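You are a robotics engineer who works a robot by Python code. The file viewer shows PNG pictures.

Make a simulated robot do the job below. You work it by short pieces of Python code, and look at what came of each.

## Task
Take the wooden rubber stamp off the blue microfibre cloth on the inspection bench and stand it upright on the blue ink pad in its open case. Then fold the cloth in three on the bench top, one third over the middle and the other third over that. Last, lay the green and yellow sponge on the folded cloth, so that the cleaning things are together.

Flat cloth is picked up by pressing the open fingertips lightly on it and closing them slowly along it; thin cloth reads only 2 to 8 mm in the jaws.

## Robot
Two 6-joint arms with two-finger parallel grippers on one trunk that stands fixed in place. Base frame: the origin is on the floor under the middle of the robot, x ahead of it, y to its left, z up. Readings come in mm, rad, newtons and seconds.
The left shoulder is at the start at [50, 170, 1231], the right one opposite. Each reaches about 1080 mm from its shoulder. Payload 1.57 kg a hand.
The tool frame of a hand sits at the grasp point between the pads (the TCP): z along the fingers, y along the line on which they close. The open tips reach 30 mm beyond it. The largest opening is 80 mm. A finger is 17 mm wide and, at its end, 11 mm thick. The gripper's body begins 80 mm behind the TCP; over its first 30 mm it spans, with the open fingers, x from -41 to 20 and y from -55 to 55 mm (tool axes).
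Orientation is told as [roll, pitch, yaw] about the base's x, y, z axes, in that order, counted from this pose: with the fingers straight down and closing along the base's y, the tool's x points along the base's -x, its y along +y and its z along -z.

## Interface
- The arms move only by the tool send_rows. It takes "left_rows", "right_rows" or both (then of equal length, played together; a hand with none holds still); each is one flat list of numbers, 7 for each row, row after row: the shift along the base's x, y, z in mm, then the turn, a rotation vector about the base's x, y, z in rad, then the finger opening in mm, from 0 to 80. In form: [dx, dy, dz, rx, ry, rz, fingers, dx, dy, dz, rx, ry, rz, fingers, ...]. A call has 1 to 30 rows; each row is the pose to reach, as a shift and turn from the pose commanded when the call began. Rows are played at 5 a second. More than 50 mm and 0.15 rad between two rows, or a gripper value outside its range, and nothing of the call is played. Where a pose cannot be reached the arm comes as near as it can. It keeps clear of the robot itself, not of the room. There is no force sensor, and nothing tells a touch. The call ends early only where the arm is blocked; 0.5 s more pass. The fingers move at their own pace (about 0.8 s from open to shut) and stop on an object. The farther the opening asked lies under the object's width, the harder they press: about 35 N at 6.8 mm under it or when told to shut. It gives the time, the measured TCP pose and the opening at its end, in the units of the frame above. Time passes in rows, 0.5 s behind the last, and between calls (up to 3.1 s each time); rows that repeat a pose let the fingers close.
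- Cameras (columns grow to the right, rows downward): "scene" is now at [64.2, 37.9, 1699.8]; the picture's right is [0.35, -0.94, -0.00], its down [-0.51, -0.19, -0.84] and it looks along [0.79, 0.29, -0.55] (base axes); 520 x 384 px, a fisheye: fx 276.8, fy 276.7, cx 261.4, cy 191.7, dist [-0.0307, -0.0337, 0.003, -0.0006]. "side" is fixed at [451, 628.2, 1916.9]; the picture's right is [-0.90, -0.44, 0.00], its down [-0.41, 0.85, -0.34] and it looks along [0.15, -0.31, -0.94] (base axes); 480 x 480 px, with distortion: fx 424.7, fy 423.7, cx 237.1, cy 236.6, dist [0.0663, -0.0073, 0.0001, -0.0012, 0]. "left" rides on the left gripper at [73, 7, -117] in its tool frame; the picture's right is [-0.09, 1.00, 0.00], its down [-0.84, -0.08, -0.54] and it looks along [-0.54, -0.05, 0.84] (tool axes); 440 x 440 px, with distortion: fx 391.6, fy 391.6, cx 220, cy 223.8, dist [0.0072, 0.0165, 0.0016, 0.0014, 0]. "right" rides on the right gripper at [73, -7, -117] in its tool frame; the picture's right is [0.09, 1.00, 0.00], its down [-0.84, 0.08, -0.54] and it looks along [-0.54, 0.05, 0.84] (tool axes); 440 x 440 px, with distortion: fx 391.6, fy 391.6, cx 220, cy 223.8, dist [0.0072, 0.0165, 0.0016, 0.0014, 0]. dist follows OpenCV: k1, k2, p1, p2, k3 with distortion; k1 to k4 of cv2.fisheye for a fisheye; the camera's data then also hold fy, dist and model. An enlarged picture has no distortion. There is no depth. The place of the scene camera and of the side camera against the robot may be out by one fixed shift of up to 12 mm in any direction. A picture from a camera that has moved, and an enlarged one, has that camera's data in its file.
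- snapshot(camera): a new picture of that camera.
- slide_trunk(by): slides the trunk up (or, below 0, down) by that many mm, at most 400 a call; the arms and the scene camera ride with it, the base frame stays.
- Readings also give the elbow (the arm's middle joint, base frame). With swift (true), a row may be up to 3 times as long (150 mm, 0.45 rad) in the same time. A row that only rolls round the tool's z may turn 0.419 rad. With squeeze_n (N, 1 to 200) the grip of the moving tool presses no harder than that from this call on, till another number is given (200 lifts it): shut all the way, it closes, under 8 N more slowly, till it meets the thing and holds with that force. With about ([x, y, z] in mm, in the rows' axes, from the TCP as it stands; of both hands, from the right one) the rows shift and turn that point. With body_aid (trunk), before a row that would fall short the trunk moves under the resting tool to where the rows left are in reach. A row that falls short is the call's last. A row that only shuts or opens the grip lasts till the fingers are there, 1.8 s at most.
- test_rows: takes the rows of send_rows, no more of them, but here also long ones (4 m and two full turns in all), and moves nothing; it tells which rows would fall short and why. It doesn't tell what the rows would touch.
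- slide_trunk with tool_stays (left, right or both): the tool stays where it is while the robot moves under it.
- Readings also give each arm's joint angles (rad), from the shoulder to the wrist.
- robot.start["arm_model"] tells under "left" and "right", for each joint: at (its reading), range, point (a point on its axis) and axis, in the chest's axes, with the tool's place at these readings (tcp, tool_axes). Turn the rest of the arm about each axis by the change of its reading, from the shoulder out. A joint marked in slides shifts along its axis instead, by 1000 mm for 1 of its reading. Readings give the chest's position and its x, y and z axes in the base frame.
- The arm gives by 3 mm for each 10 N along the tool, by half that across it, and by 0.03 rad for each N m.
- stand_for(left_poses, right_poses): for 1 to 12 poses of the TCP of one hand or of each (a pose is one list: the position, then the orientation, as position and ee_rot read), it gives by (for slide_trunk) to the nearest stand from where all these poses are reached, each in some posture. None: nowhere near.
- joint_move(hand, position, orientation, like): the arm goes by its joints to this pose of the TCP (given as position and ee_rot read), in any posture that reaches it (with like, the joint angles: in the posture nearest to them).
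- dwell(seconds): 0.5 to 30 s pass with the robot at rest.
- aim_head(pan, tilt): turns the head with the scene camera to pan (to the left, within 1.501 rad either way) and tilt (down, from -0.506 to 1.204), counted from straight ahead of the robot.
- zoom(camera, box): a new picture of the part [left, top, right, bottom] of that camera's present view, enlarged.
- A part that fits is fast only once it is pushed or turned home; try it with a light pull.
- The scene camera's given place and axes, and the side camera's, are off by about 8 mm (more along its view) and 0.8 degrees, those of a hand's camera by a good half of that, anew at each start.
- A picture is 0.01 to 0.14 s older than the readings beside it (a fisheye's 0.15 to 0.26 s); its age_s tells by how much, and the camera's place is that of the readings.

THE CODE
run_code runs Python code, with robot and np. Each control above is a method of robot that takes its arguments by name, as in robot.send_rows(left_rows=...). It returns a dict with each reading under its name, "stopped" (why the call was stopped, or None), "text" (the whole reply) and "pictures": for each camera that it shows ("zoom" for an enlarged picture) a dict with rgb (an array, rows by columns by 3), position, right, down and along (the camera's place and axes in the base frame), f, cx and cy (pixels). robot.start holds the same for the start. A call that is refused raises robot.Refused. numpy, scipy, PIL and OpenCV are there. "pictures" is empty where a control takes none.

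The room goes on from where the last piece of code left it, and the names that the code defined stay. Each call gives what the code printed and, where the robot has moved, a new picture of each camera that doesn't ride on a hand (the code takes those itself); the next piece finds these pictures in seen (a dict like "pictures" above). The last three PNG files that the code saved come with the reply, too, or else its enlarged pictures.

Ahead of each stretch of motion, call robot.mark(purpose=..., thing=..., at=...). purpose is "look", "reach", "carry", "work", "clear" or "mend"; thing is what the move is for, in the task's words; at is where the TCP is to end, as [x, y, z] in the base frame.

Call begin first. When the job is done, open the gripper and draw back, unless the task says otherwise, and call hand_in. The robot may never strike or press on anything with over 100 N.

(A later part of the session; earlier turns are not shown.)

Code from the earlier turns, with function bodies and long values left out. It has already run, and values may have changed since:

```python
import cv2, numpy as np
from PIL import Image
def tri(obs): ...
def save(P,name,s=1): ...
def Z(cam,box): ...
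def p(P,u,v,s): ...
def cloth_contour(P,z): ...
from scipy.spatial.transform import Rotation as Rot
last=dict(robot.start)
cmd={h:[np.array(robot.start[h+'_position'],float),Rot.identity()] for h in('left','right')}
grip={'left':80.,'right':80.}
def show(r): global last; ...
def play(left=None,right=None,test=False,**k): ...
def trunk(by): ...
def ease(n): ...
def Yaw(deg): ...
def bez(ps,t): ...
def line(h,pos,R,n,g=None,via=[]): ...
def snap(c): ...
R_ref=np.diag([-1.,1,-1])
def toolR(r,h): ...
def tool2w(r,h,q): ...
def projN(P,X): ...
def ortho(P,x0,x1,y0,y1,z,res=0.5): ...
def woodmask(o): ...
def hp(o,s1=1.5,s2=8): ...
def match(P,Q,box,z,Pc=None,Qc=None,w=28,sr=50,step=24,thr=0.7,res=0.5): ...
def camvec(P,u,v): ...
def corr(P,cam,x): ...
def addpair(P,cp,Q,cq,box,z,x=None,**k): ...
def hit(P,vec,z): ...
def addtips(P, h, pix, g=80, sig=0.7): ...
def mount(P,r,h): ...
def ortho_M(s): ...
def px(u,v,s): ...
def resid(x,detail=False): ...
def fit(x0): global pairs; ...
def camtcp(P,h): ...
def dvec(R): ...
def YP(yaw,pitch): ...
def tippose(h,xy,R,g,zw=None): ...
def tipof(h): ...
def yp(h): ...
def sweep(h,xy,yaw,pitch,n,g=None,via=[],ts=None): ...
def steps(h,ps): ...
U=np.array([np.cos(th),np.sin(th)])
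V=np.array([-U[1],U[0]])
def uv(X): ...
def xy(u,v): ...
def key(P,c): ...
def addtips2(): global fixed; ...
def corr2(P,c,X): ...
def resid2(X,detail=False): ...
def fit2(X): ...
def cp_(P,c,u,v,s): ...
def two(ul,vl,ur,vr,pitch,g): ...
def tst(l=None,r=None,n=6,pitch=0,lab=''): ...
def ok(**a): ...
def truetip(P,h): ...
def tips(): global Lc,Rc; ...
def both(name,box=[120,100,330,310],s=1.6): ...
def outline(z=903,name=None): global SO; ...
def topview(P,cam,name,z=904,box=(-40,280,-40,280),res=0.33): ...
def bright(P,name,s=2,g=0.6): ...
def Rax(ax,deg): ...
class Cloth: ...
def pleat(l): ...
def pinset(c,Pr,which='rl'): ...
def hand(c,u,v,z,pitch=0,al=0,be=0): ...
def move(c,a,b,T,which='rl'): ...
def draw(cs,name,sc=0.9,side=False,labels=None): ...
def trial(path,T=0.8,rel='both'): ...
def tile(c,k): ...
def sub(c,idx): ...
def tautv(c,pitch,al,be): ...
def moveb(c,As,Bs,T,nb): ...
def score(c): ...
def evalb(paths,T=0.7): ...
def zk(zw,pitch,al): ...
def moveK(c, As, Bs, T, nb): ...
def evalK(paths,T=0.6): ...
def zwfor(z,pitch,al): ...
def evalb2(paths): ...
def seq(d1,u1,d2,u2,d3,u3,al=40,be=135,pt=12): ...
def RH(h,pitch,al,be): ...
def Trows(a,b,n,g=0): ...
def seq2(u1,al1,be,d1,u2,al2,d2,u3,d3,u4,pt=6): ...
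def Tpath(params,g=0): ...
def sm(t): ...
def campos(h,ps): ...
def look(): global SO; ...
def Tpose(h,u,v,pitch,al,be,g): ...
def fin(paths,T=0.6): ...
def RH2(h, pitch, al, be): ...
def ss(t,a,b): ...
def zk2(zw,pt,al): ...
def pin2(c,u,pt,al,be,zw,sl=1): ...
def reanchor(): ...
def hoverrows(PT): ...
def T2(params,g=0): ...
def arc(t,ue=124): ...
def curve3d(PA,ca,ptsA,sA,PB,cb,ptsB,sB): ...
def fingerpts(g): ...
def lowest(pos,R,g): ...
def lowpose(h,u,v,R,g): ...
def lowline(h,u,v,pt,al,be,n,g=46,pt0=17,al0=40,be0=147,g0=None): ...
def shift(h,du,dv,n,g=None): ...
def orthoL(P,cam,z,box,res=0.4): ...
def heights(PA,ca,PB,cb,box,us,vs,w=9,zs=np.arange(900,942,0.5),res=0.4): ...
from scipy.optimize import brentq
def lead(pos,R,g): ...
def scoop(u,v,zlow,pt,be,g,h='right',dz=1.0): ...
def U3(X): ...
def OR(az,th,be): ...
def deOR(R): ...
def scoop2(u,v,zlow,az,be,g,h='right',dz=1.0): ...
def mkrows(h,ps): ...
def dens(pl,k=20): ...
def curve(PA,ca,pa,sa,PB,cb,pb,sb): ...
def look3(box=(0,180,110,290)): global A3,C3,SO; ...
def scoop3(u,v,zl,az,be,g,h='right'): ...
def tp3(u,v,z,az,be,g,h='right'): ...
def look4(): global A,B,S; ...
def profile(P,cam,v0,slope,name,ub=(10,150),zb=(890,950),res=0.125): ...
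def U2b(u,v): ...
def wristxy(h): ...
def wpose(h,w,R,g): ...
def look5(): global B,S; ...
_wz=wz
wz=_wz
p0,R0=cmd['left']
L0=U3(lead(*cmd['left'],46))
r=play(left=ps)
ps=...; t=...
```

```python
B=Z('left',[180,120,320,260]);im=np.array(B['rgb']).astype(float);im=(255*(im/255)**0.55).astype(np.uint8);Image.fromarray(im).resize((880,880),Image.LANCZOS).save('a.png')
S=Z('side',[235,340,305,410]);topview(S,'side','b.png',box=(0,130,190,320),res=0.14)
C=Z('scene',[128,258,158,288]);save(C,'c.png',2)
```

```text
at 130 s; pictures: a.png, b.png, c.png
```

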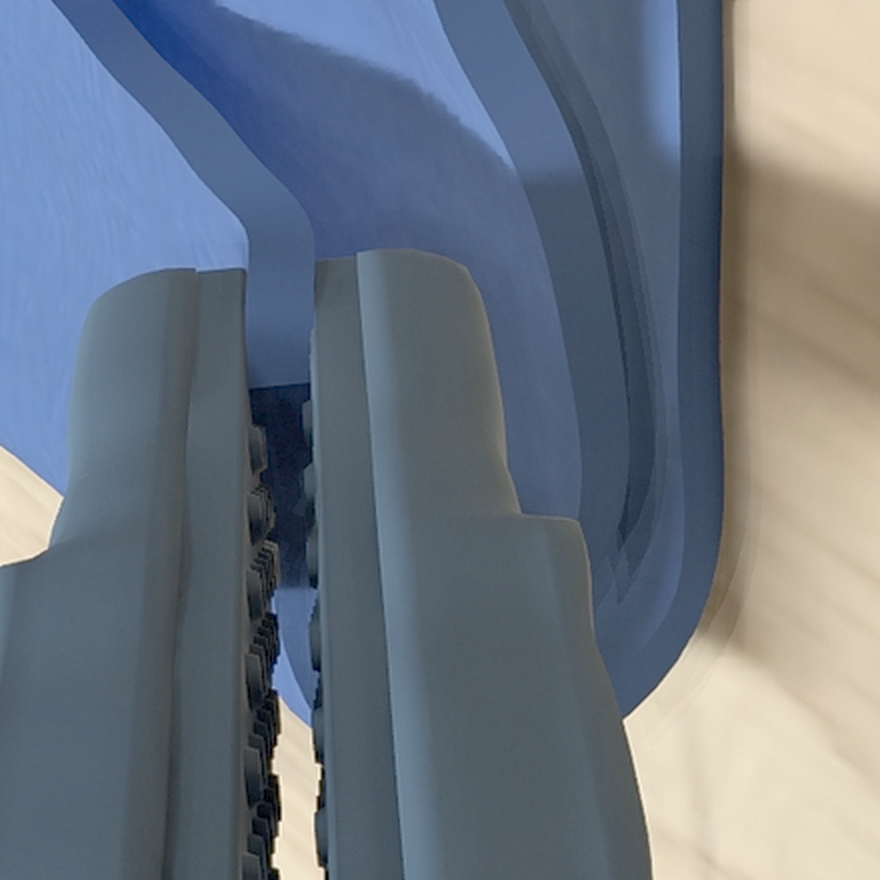

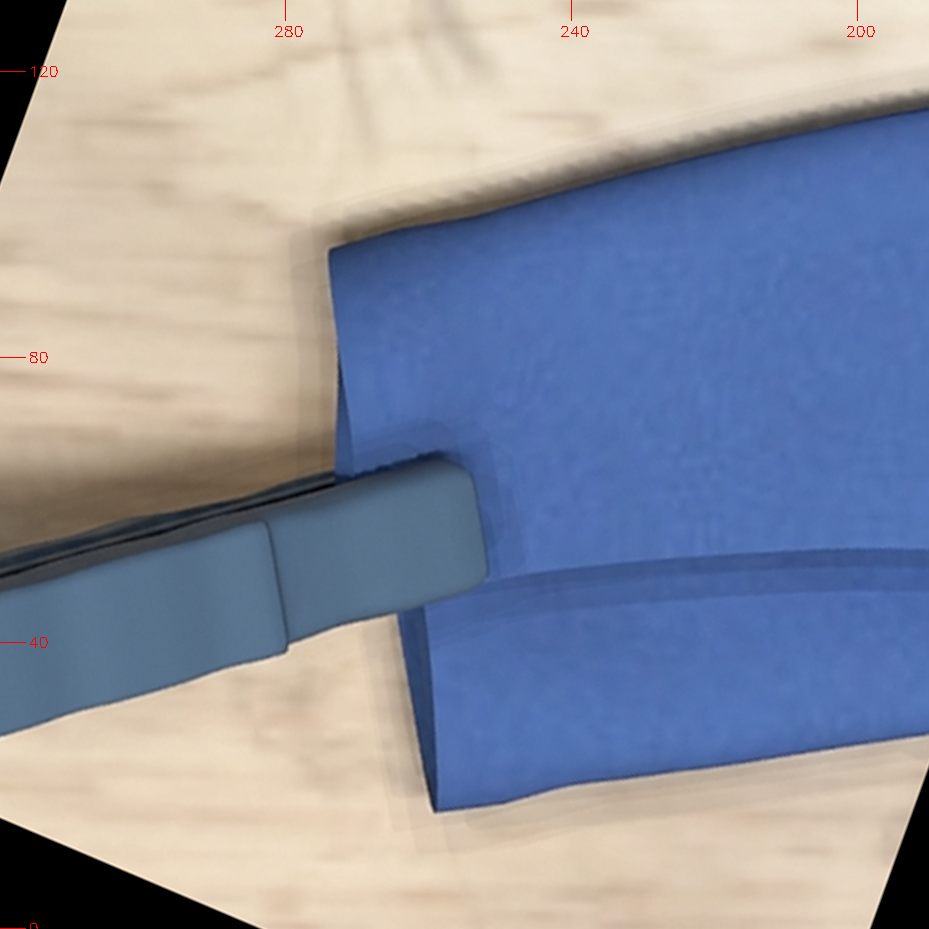

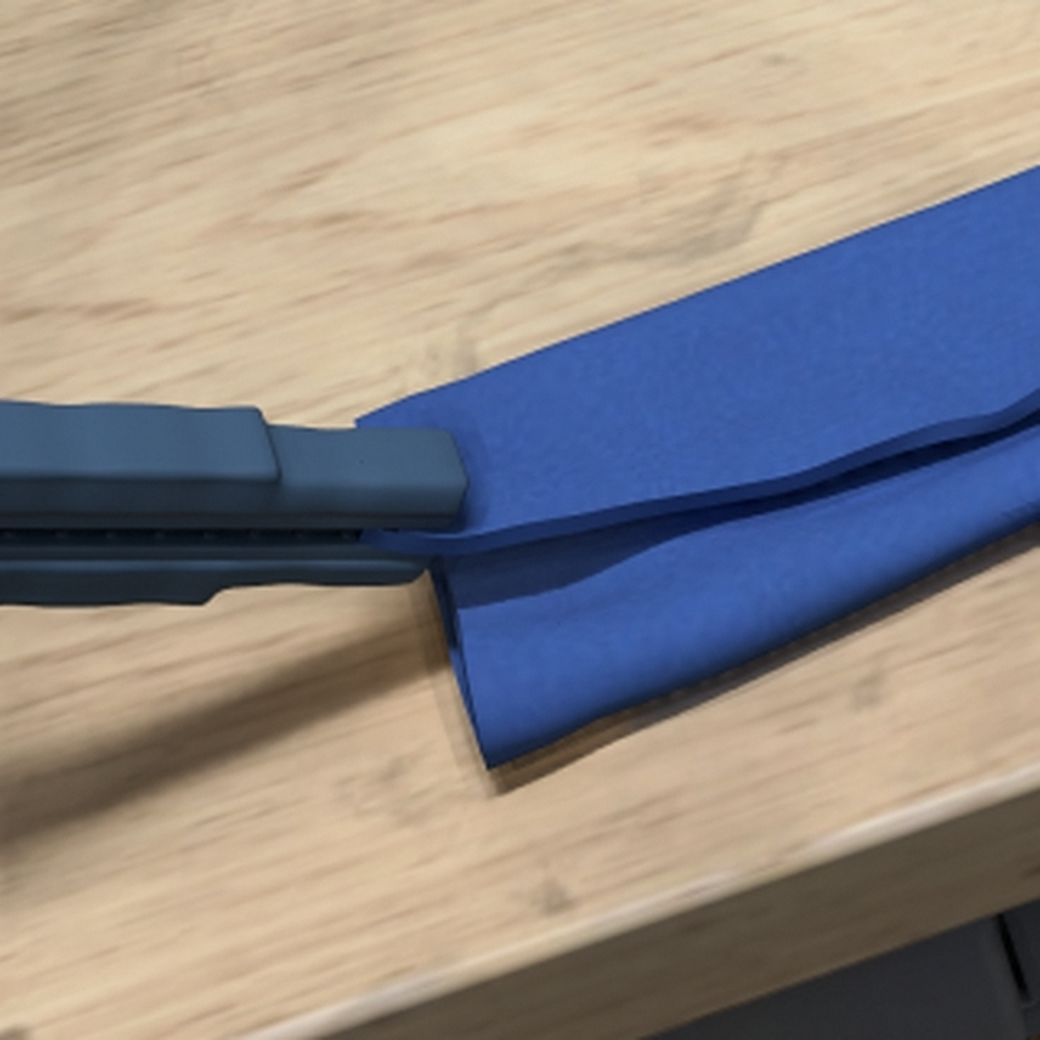

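```python
way=[(56,260,936.5,167,177),(50,260,935,165,178),(44,260,932,164,180),(40,260,928.5,163,181),(38.5,260,926.5,163,182)]
ps=[tp3(*w,0,'left') for w in way];print(steps('left',ps))
t=play(left=ps,test=True)
if 'every row' in t['text']:
    robot.mark(purpose='work',thing='top third of the blue microfibre cloth',at=[float(a) for a in ps[-1][0]])
    play(left=ps)
    look5();save(Lc,'a.png',2)
```

```text
(np.float64(6.909366727158431), 0.05006379859050999)
TEST every row is in reach
t 131.2 stopped None chest [-0.0, 1.1, 1089.1]
  left [341.4, 556.9, 945.7] [-0.867, 0.036, 1.13] grip 2.3 q [1.274, 0.0, 0.04, 0.042, 0.859, -1.703, -0.068] | cmd [340.9 557.  945.8]
  right [646.4, -155.1, 907.1] [-0.603, 0.039, 1.551] grip 80.0 q [-0.049, 0.0, 0.037, 0.035, -0.084, -0.97, -1.489] | cmd [ 647.1 -155.5  905.3]
left tip [ 37.6 259.9] 927.3 [ 64.8   2.1 -49.6]
right tip [-262.1 -444.8] 882.2 [ 88.9   2.3 -34.6]
at 131 s; pictures: scene, side, b.png, c.png, a.png
```

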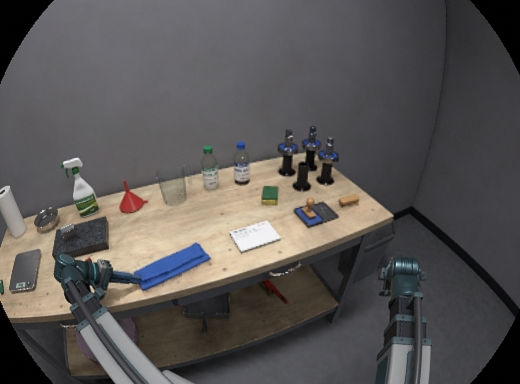

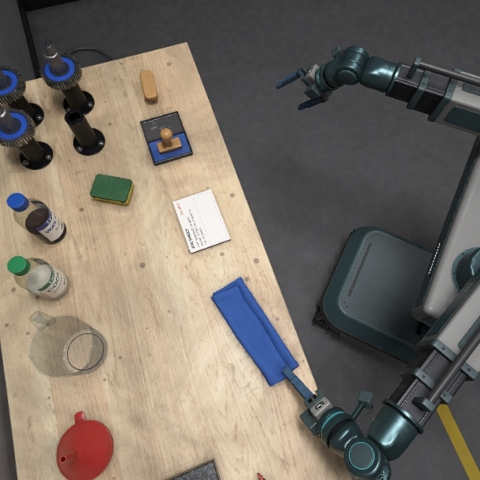

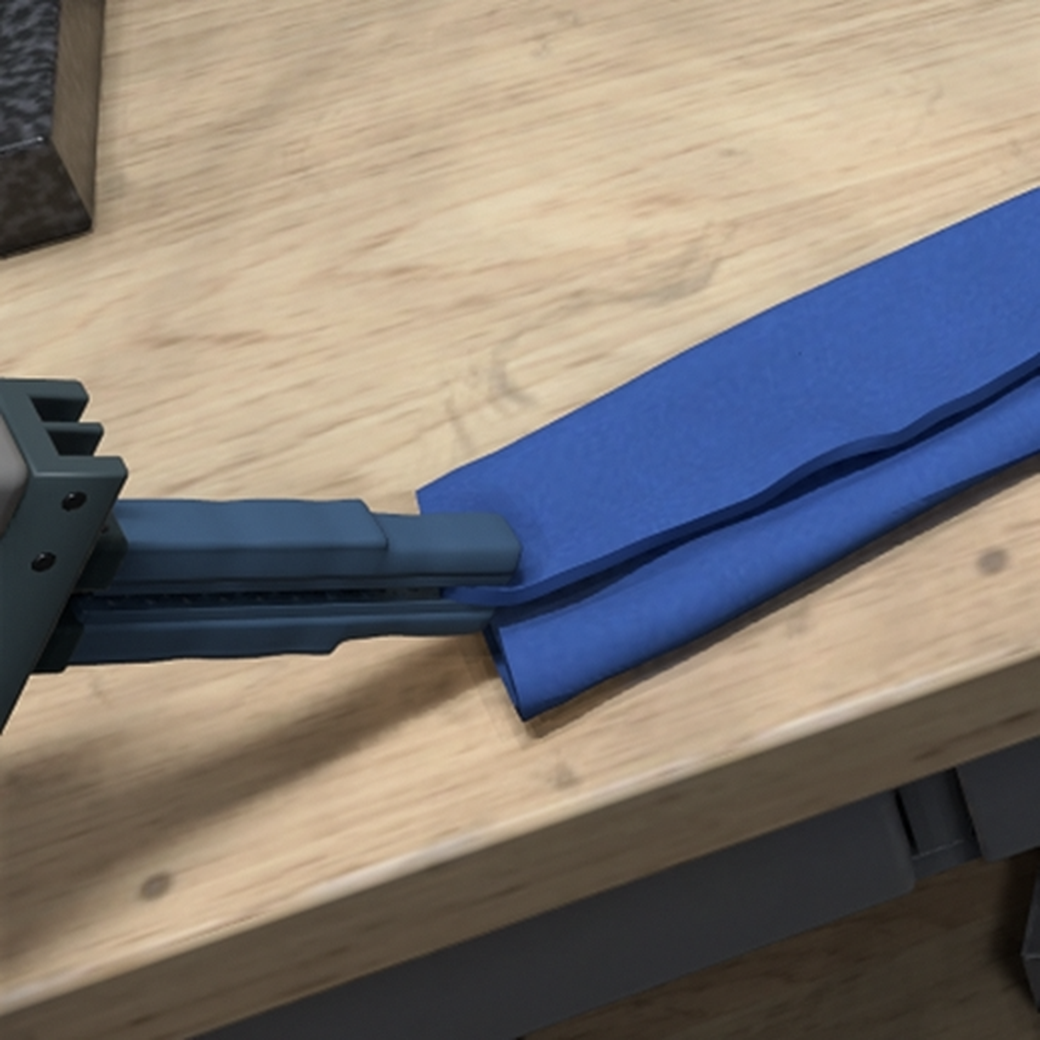

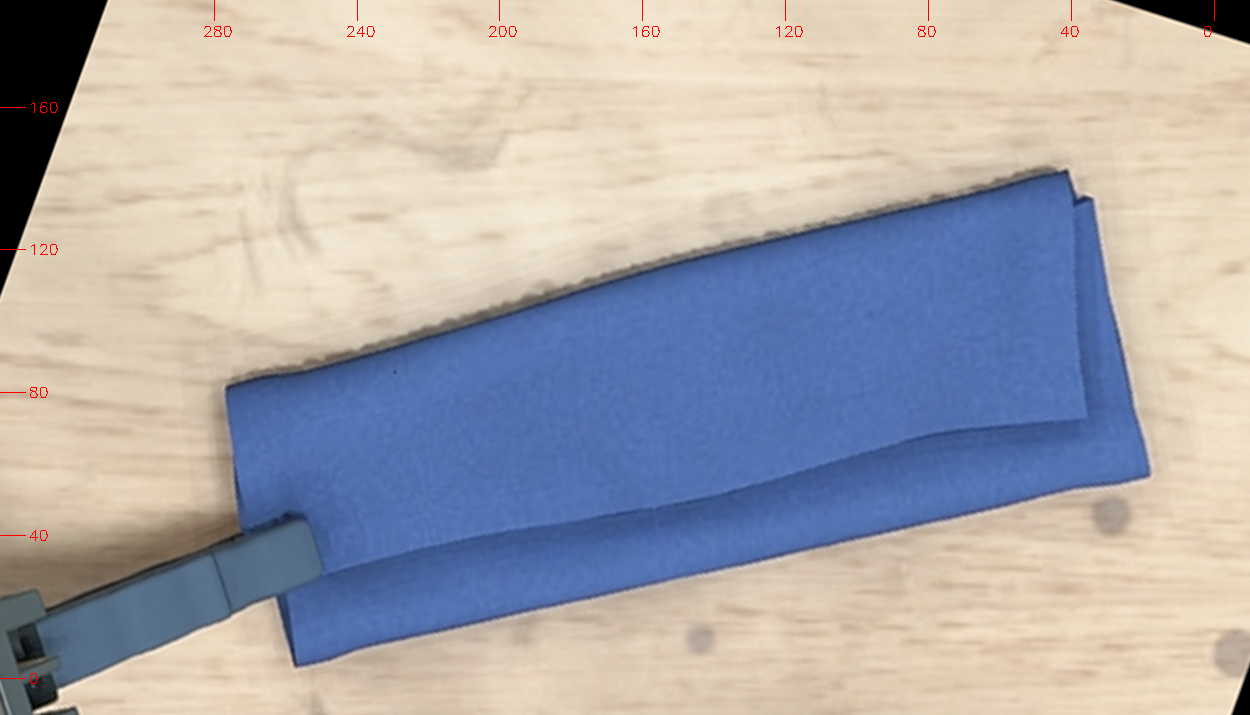

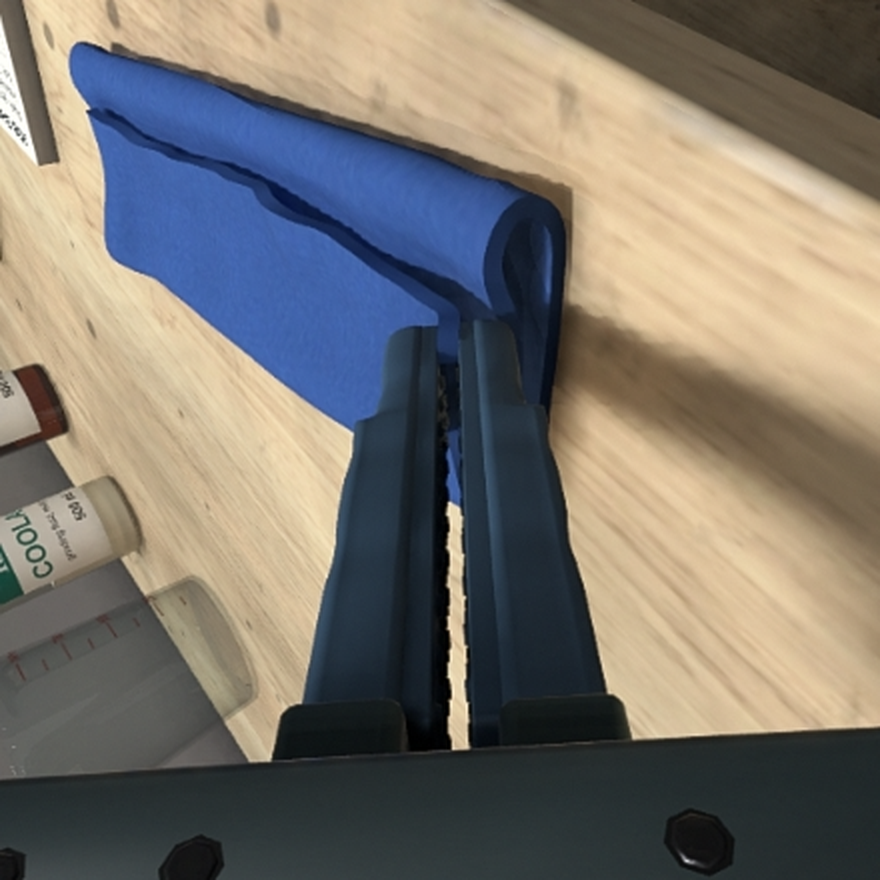

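```python
way=[(37,260,924.5,0),(36,260,922.5,0),(36,260,922.5,7),(36,260,922.5,12),(36,260,922.8,12),(36,260.5,923.5,12),(35,264,925.5,16),(33.5,270,929,20),(31,280,935,26),(28,292,942,32),(26.5,298,945,35)]
ps=[tp3(u_,v_,z_,163,182,g_,'left') for u_,v_,z_,g_ in way];print(steps('left',ps))
print([round(lowest(q[0],q[1],max(q[2],2.3))[0][2],1) for q in ps])
t=play(left=ps,test=True)
if 'every row' in t['text']:
    robot.mark(purpose='work',thing='top third of the blue microfibre cloth',at=[float(a) for a in ps[1][0]])
    play(left=ps[:2])
    robot.mark(purpose='clear',thing='blue microfibre cloth',at=[float(a) for a in ps[-1][0]])
    play(left=ps[2:])
    look5();save(Lc,'a.png',2)
```

```text
(np.float64(14.379091242529135), 0.03488752055516482)
[np.float64(917.5), np.float64(915.6), np.float64(913.9), np.float64(912.0), np.float64(912.3), np.float64(912.9), np.float64(913.3), np.float64(915.0), np.float64(918.2), np.float64(922.2), np.float64(923.7)]
TEST every row is in reach
t 131.8 stopped None chest [-0.0, 1.0, 1089.1]
  left [339.7, 554.0, 942.9] [-0.85, 0.04, 1.126] grip 2.3 q [1.271, 0.0, 0.04, 0.042, 0.841, -1.702, -0.066] | cmd [339.6 555.  942.3]
  right [646.4, -155.1, 907.1] [-0.603, 0.039, 1.551] grip 80.0 q [-0.049, 0.0, 0.037, 0.035, -0.084, -0.97, -1.489] | cmd [ 647.1 -155.5  905.3]
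t 134.6 stopped None chest [-0.0, 1.1, 1089.1]
  left [339.2, 555.8, 944.1] [-0.85, 0.033, 1.126] grip 15.8 q [1.272, 0.0, 0.04, 0.042, 0.843, -1.702, -0.072] | cmd [303.7 575.3 962.1]
  right [646.4, -155.1, 907.1] [-0.603, 0.039, 1.551] grip 80.0 q [-0.049, 0.0, 0.037, 0.035, -0.084, -0.97, -1.489] | cmd [ 647.1 -155.5  905.3]
!! time_s: 134.6
left_position: [339.2, 555.8, 944.1]
left_ee_rot: [-0.85, 0.033, 1.126]
left_grip_width: 15.8
left_joint angles: [1.272, 0.0, 0.04, 0.042, 0.843, -1.702, -0.072]
left_elbow: [164.9, 535.5, 1087.5]
left hand out of reach, approached as far as the arm can: row 5 (row 5: the arm can't take that pose from this posture; short by 4.0 mm and 0.017 rad)
right_position: [646.4, -155.1, 907.1]
right_ee_rot: [-0.603, 0.039, 1.551]
right_grip_width: 80.0
right_joint angles: [-0.049, 0.0, 0.037, 0.035, -0.084, -0.97, -1.489]
right_elbow: [421.2, -154.3, 1089.2]
left joints allow a turn about the tool's z of: [2.793, -2.967]
trunk travel left (down, up): [-594.0, 376.0]
chest position: [-0.0, 1.1, 1089.1]
chest axes: [[1.0, 0.0, -0.0006], [0.0, 1.0, -0.0007], [0.0006, 0.0007, 1.0]]
head pan, tilt: [0.358, 0.574]
left tip [ 35.3 260.9] 924.6 [ 64.6   2.1 -48.7]
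right tip [-262.1 -444.8] 882.2 [ 88.9   2.3 -34.6]
at 135 s; pictures: scene, side, b.png, c.png, a.png
```

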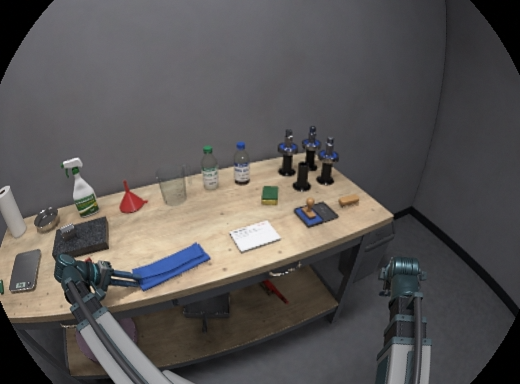

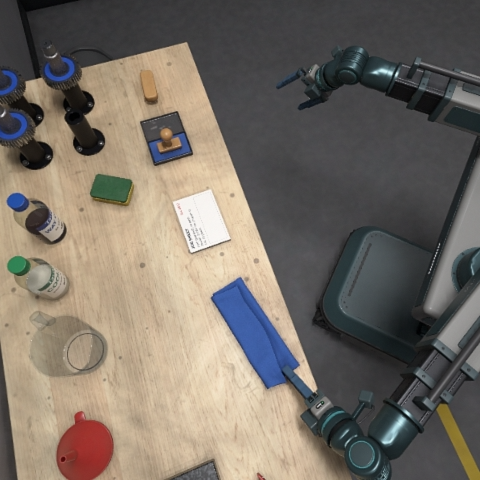

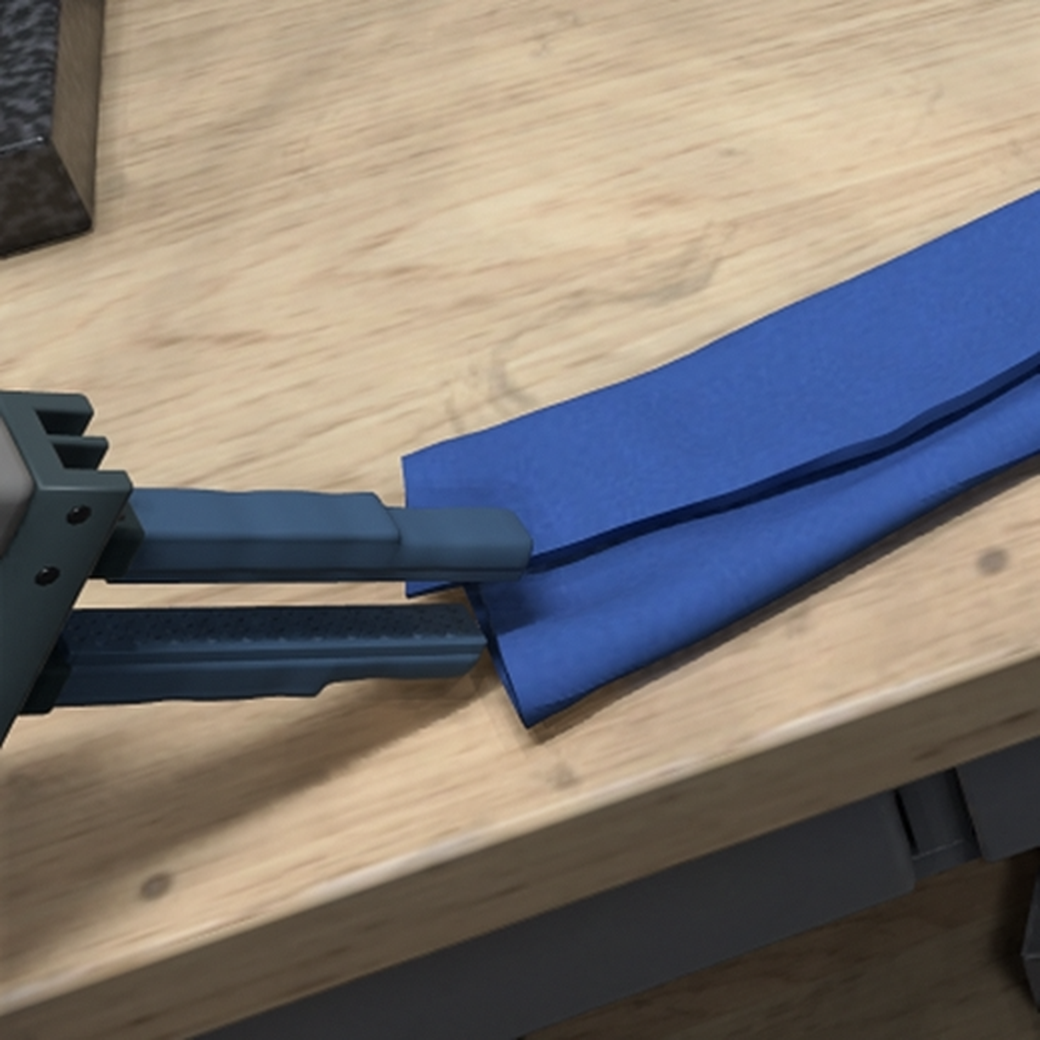

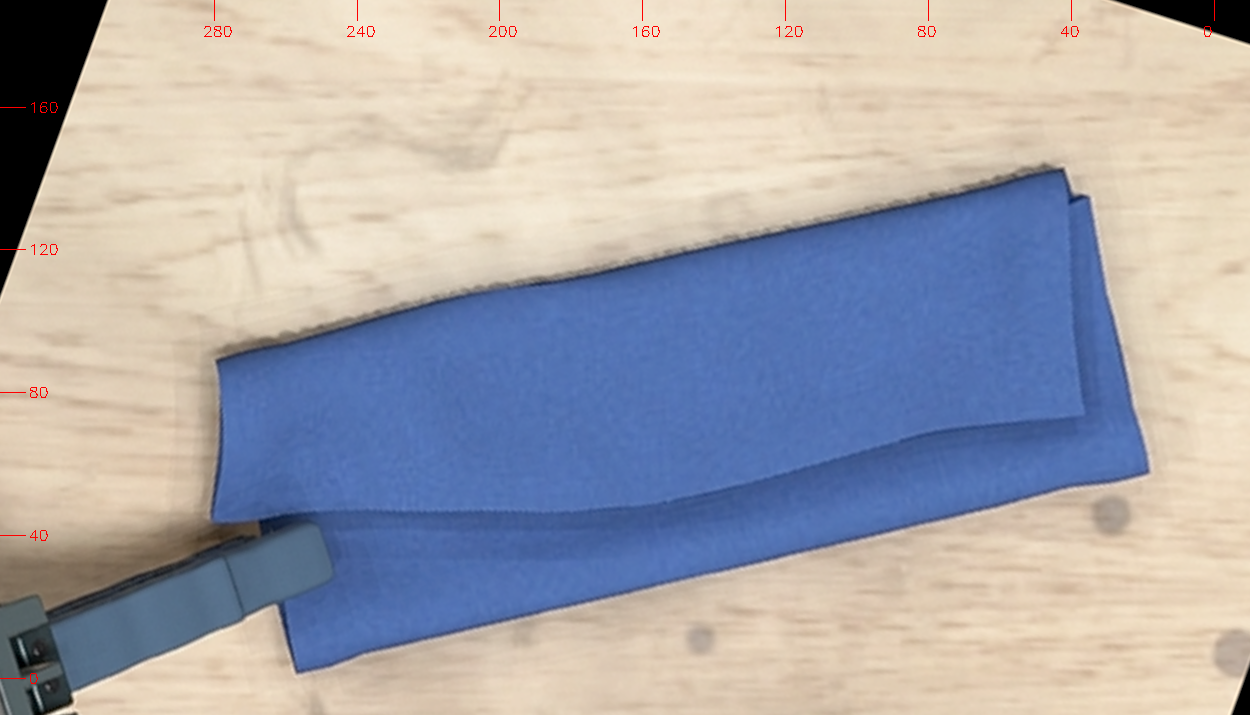

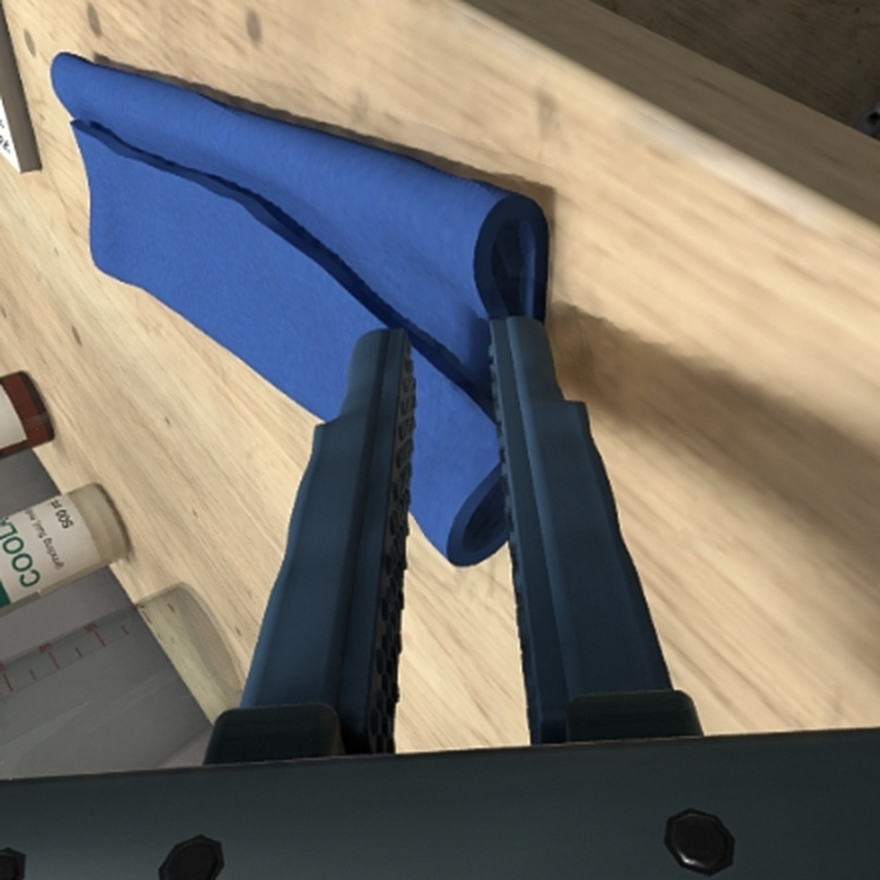

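```python
cmd['left']=[np.array(last['left_position'],float),Rot.from_euler('xyz',last['left_ee_rot'])];grip['left']=16
print(deOR(cmd['left'][1]),wz('left'))
for dz in (-6,-4,-3,-2,-1,0,1,2,3,4,6):
    t=robot.test_rows(left_rows=[0,0,dz,0,0,0,16]);print(dz,t['text'][:150])
for d in ((0,5),(0,20),(10,20),(-10,20)):
    s_=d[0]*U+d[1]*V
    t=robot.test_rows(left_rows=[float(s_[0]),float(s_[1]),0,0,0,0,16]);print(d,t['text'][:200])
```

```text
[ 163.4   48.7 -177.5] 1089.2172398880289
-6 left hand would fall short: row 1 (row 1: the arm can't take that pose from this posture; short by 6.0 mm and 0.0 rad; no clear posture reaches the la
-4 left hand would fall short: row 1 (row 1: the arm can't take that pose from this posture; short by 4.0 mm and 0.0 rad; no clear posture reaches the la
-3 every row is in reach
-2 every row is in reach
-1 every row is in reach
0 every row is in reach
1 every row is in reach
2 every row is in reach
3 every row is in reach
4 left hand would fall short: row 1 (row 1: the arm can't take that pose from this posture; short by 3.0 mm and 0.0 rad; no clear posture reaches the la
6 left hand would fall short: row 1 (row 1: the arm can't take that pose from this posture; short by 5.0 mm and 0.0 rad; no clear posture reaches the la
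(0, 5) every row is in reach
(0, 20) every row is in reach
(10, 20) every row is in reach
(-10, 20) every row is in reach
at 135 s; pictures: scene, side
```

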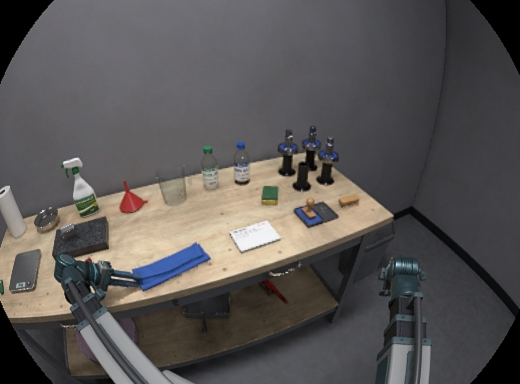

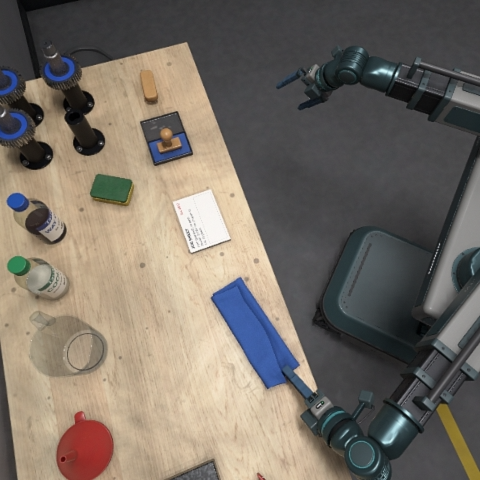

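```python
def heel(u,v,zl,az,be,g,h='left'):
    f=lambda th:lowest(*tippose(h,xy(u,v),OR(az,th,be),g))[0][2]-zl
    th=brentq(f,15,80);q=tippose(h,xy(u,v),OR(az,th,be),g)
    M=q[1].as_matrix()@R_ref;W=[q[0]+M@np.array([0,s*(g/2+10),30]) for s in(-1,1)];c=min(W,key=lambda w:w[2])
    q[0][:2]+=xy(u,v)-c[:2];return q
cmd['left'][0][:2]+=xy(35.3,260.9)-(cmd['left'][0]+30*dvec(cmd['left'][1]))[:2]
M=cmd['left'][1].as_matrix()@R_ref;print([U3(cmd['left'][0]+M@np.array([0,s*18,30])) for s in(-1,1)],lowest(*cmd['left'],16)[0][2])
way=[(30,276,918,163.5),(31,277,926,164),(38,277,935,165),(52,274,941,166),(68,270,942,167),(80,267,940,167),(84,266.5,939,167)]
ps=[heel(u_,v_,z_,a_,181,16) for u_,v_,z_,a_ in way];print(steps('left',ps))
t=play(left=ps,test=True)
if 'every row' in t['text']:
    robot.mark(purpose='reach',thing='far fold of the blue microfibre cloth',at=[float(a) for a in ps[-1][0]])
    play(left=ps)
    look5();save(Lc,'a.png',2)
```

```text
[array([ 39.4, 249.8, 937.8]), array([ 31.2, 272. , 910.8])] 912.2263320421222
(np.float64(16.693490384555513), 0.05017451607941193)
TEST every row is in reach
t 136.8 stopped None chest [-0.0, 1.1, 1089.1]
  left [376.8, 592.2, 969.2] [-0.992, 0.021, 1.044] grip 15.8 q [1.258, 0.0, 0.07, 0.073, 0.983, -1.759, -0.101] | cmd [375.2 592.1 969.1]
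  right [646.4, -155.0, 907.1] [-0.603, 0.039, 1.551] grip 80.0 q [-0.049, 0.0, 0.037, 0.035, -0.084, -0.97, -1.489] | cmd [ 647.1 -155.5  905.3]
left tip [ 87.5 257.3] 953.2 [ 59.9   1.2 -57. ]
right tip [-262.1 -444.7] 882.2 [ 88.9   2.3 -34.6]
at 137 s; pictures: scene, side, b.png, c.png, a.png
```

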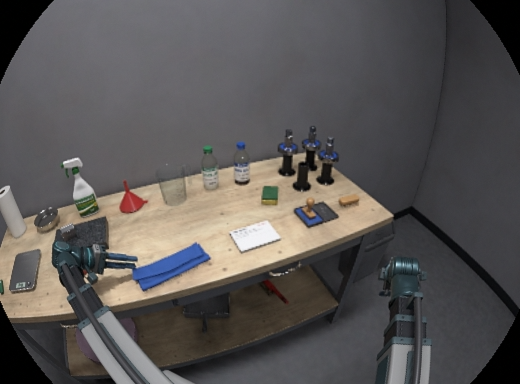

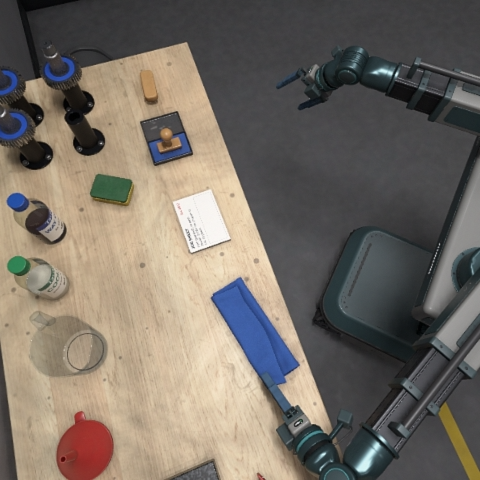

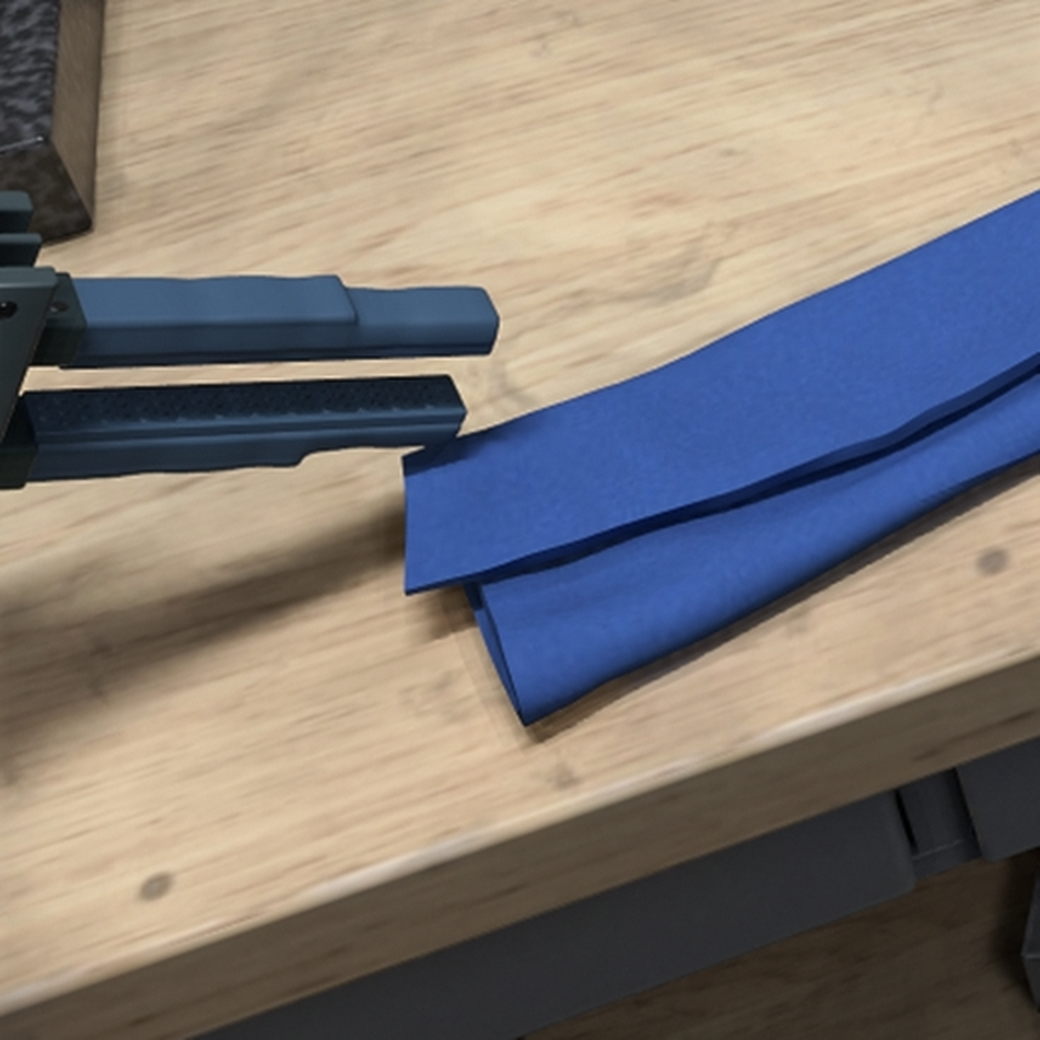

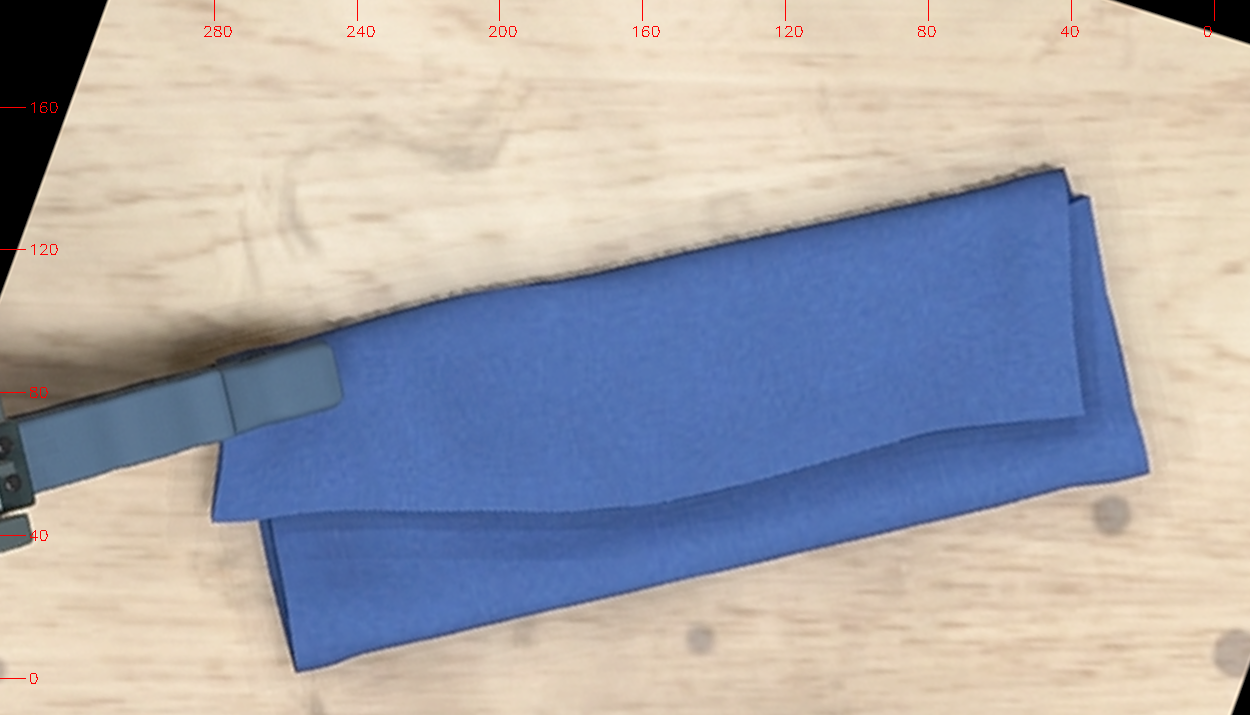

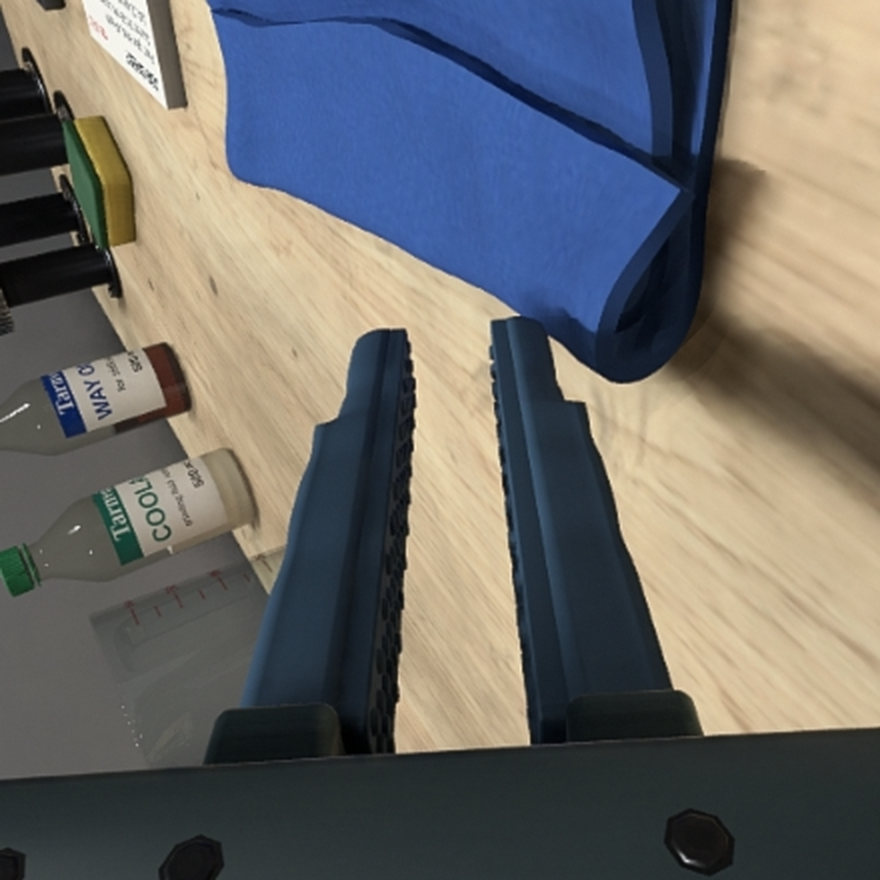

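```python
B=Z('left',[230,10,420,200])
profile(B,'left',277,0.02,'a.png',ub=(20,110),zb=(890,945),res=0.09)
im=np.array(B['rgb']).astype(float);im=(255*(im/255)**0.55).astype(np.uint8);Image.fromarray(im).resize((880,880),Image.LANCZOS).save('b.png')
```

```text
at 137 s; pictures: a.png, b.png
```

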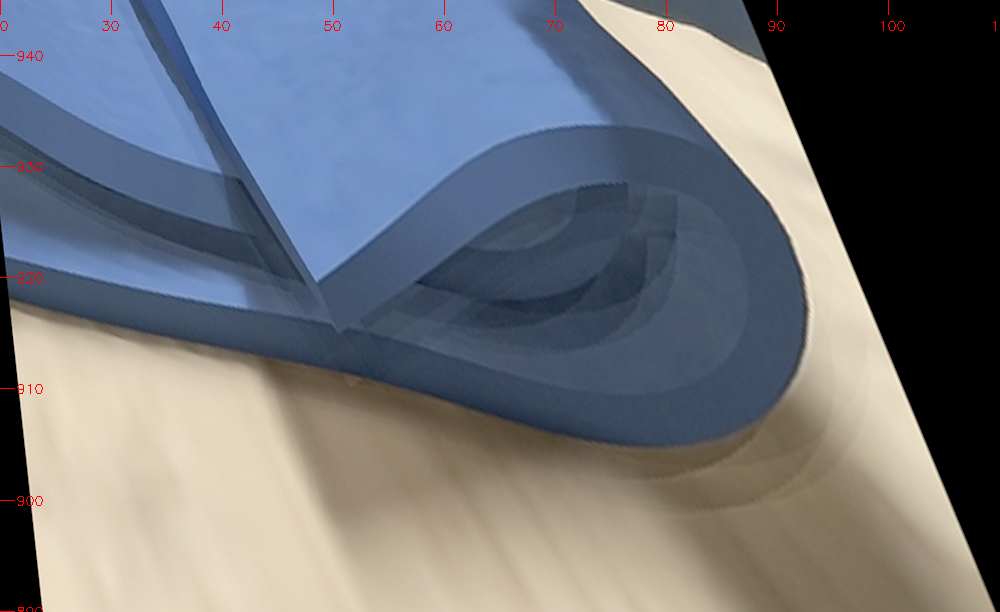

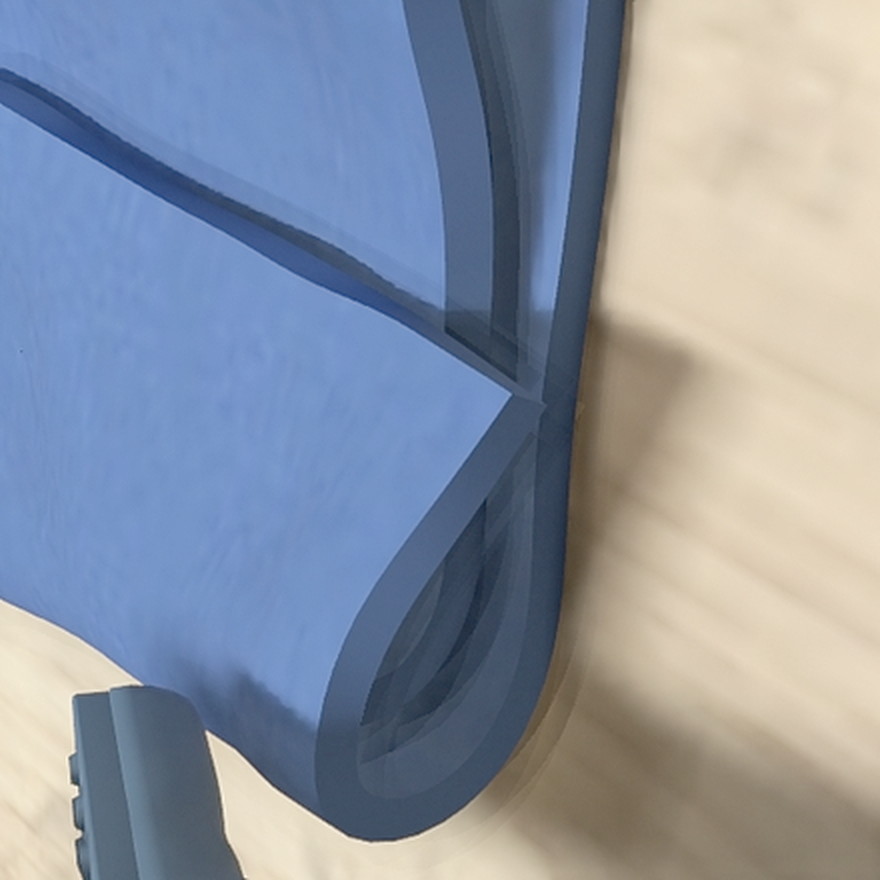

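```python
way=[(83,266.5,936.5),(81,266,933.5),(78,265.5,930),(74.5,264.8,926.5),(71.5,264,923),(69.5,263.6,920.5),(68.5,263.4,919)]
ps=[heel(u_,v_,z_,167,181,16) for u_,v_,z_ in way];print(steps('left',ps))
t=play(left=ps,test=True)
if 'every row' in t['text']:
    robot.mark(purpose='work',thing='far fold of the blue microfibre cloth',at=[float(a) for a in ps[-1][0]])
    play(left=ps)
    look5();save(Lc,'a.png',2)
```

```text
(np.float64(4.868356585444731), 0.018772171372207328)
TEST every row is in reach
t 138.5 stopped None chest [-0.0, 1.1, 1089.1]
  left [369.1, 576.8, 949.7] [-0.891, 0.018, 1.049] grip 15.8 q [1.236, 0.0, 0.061, 0.063, 0.88, -1.726, -0.105] | cmd [369.6 577.1 950.4]
  right [646.4, -155.1, 907.1] [-0.603, 0.039, 1.551] grip 80.0 q [-0.049, 0.0, 0.037, 0.035, -0.084, -0.97, -1.489] | cmd [ 647.1 -155.5  905.3]
left tip [ 71.6 252.8] 931.5 [ 60.1   1.2 -51. ]
right tip [-262.1 -444.8] 882.2 [ 88.9   2.3 -34.6]
at 139 s; pictures: scene, side, b.png, c.png, a.png
```

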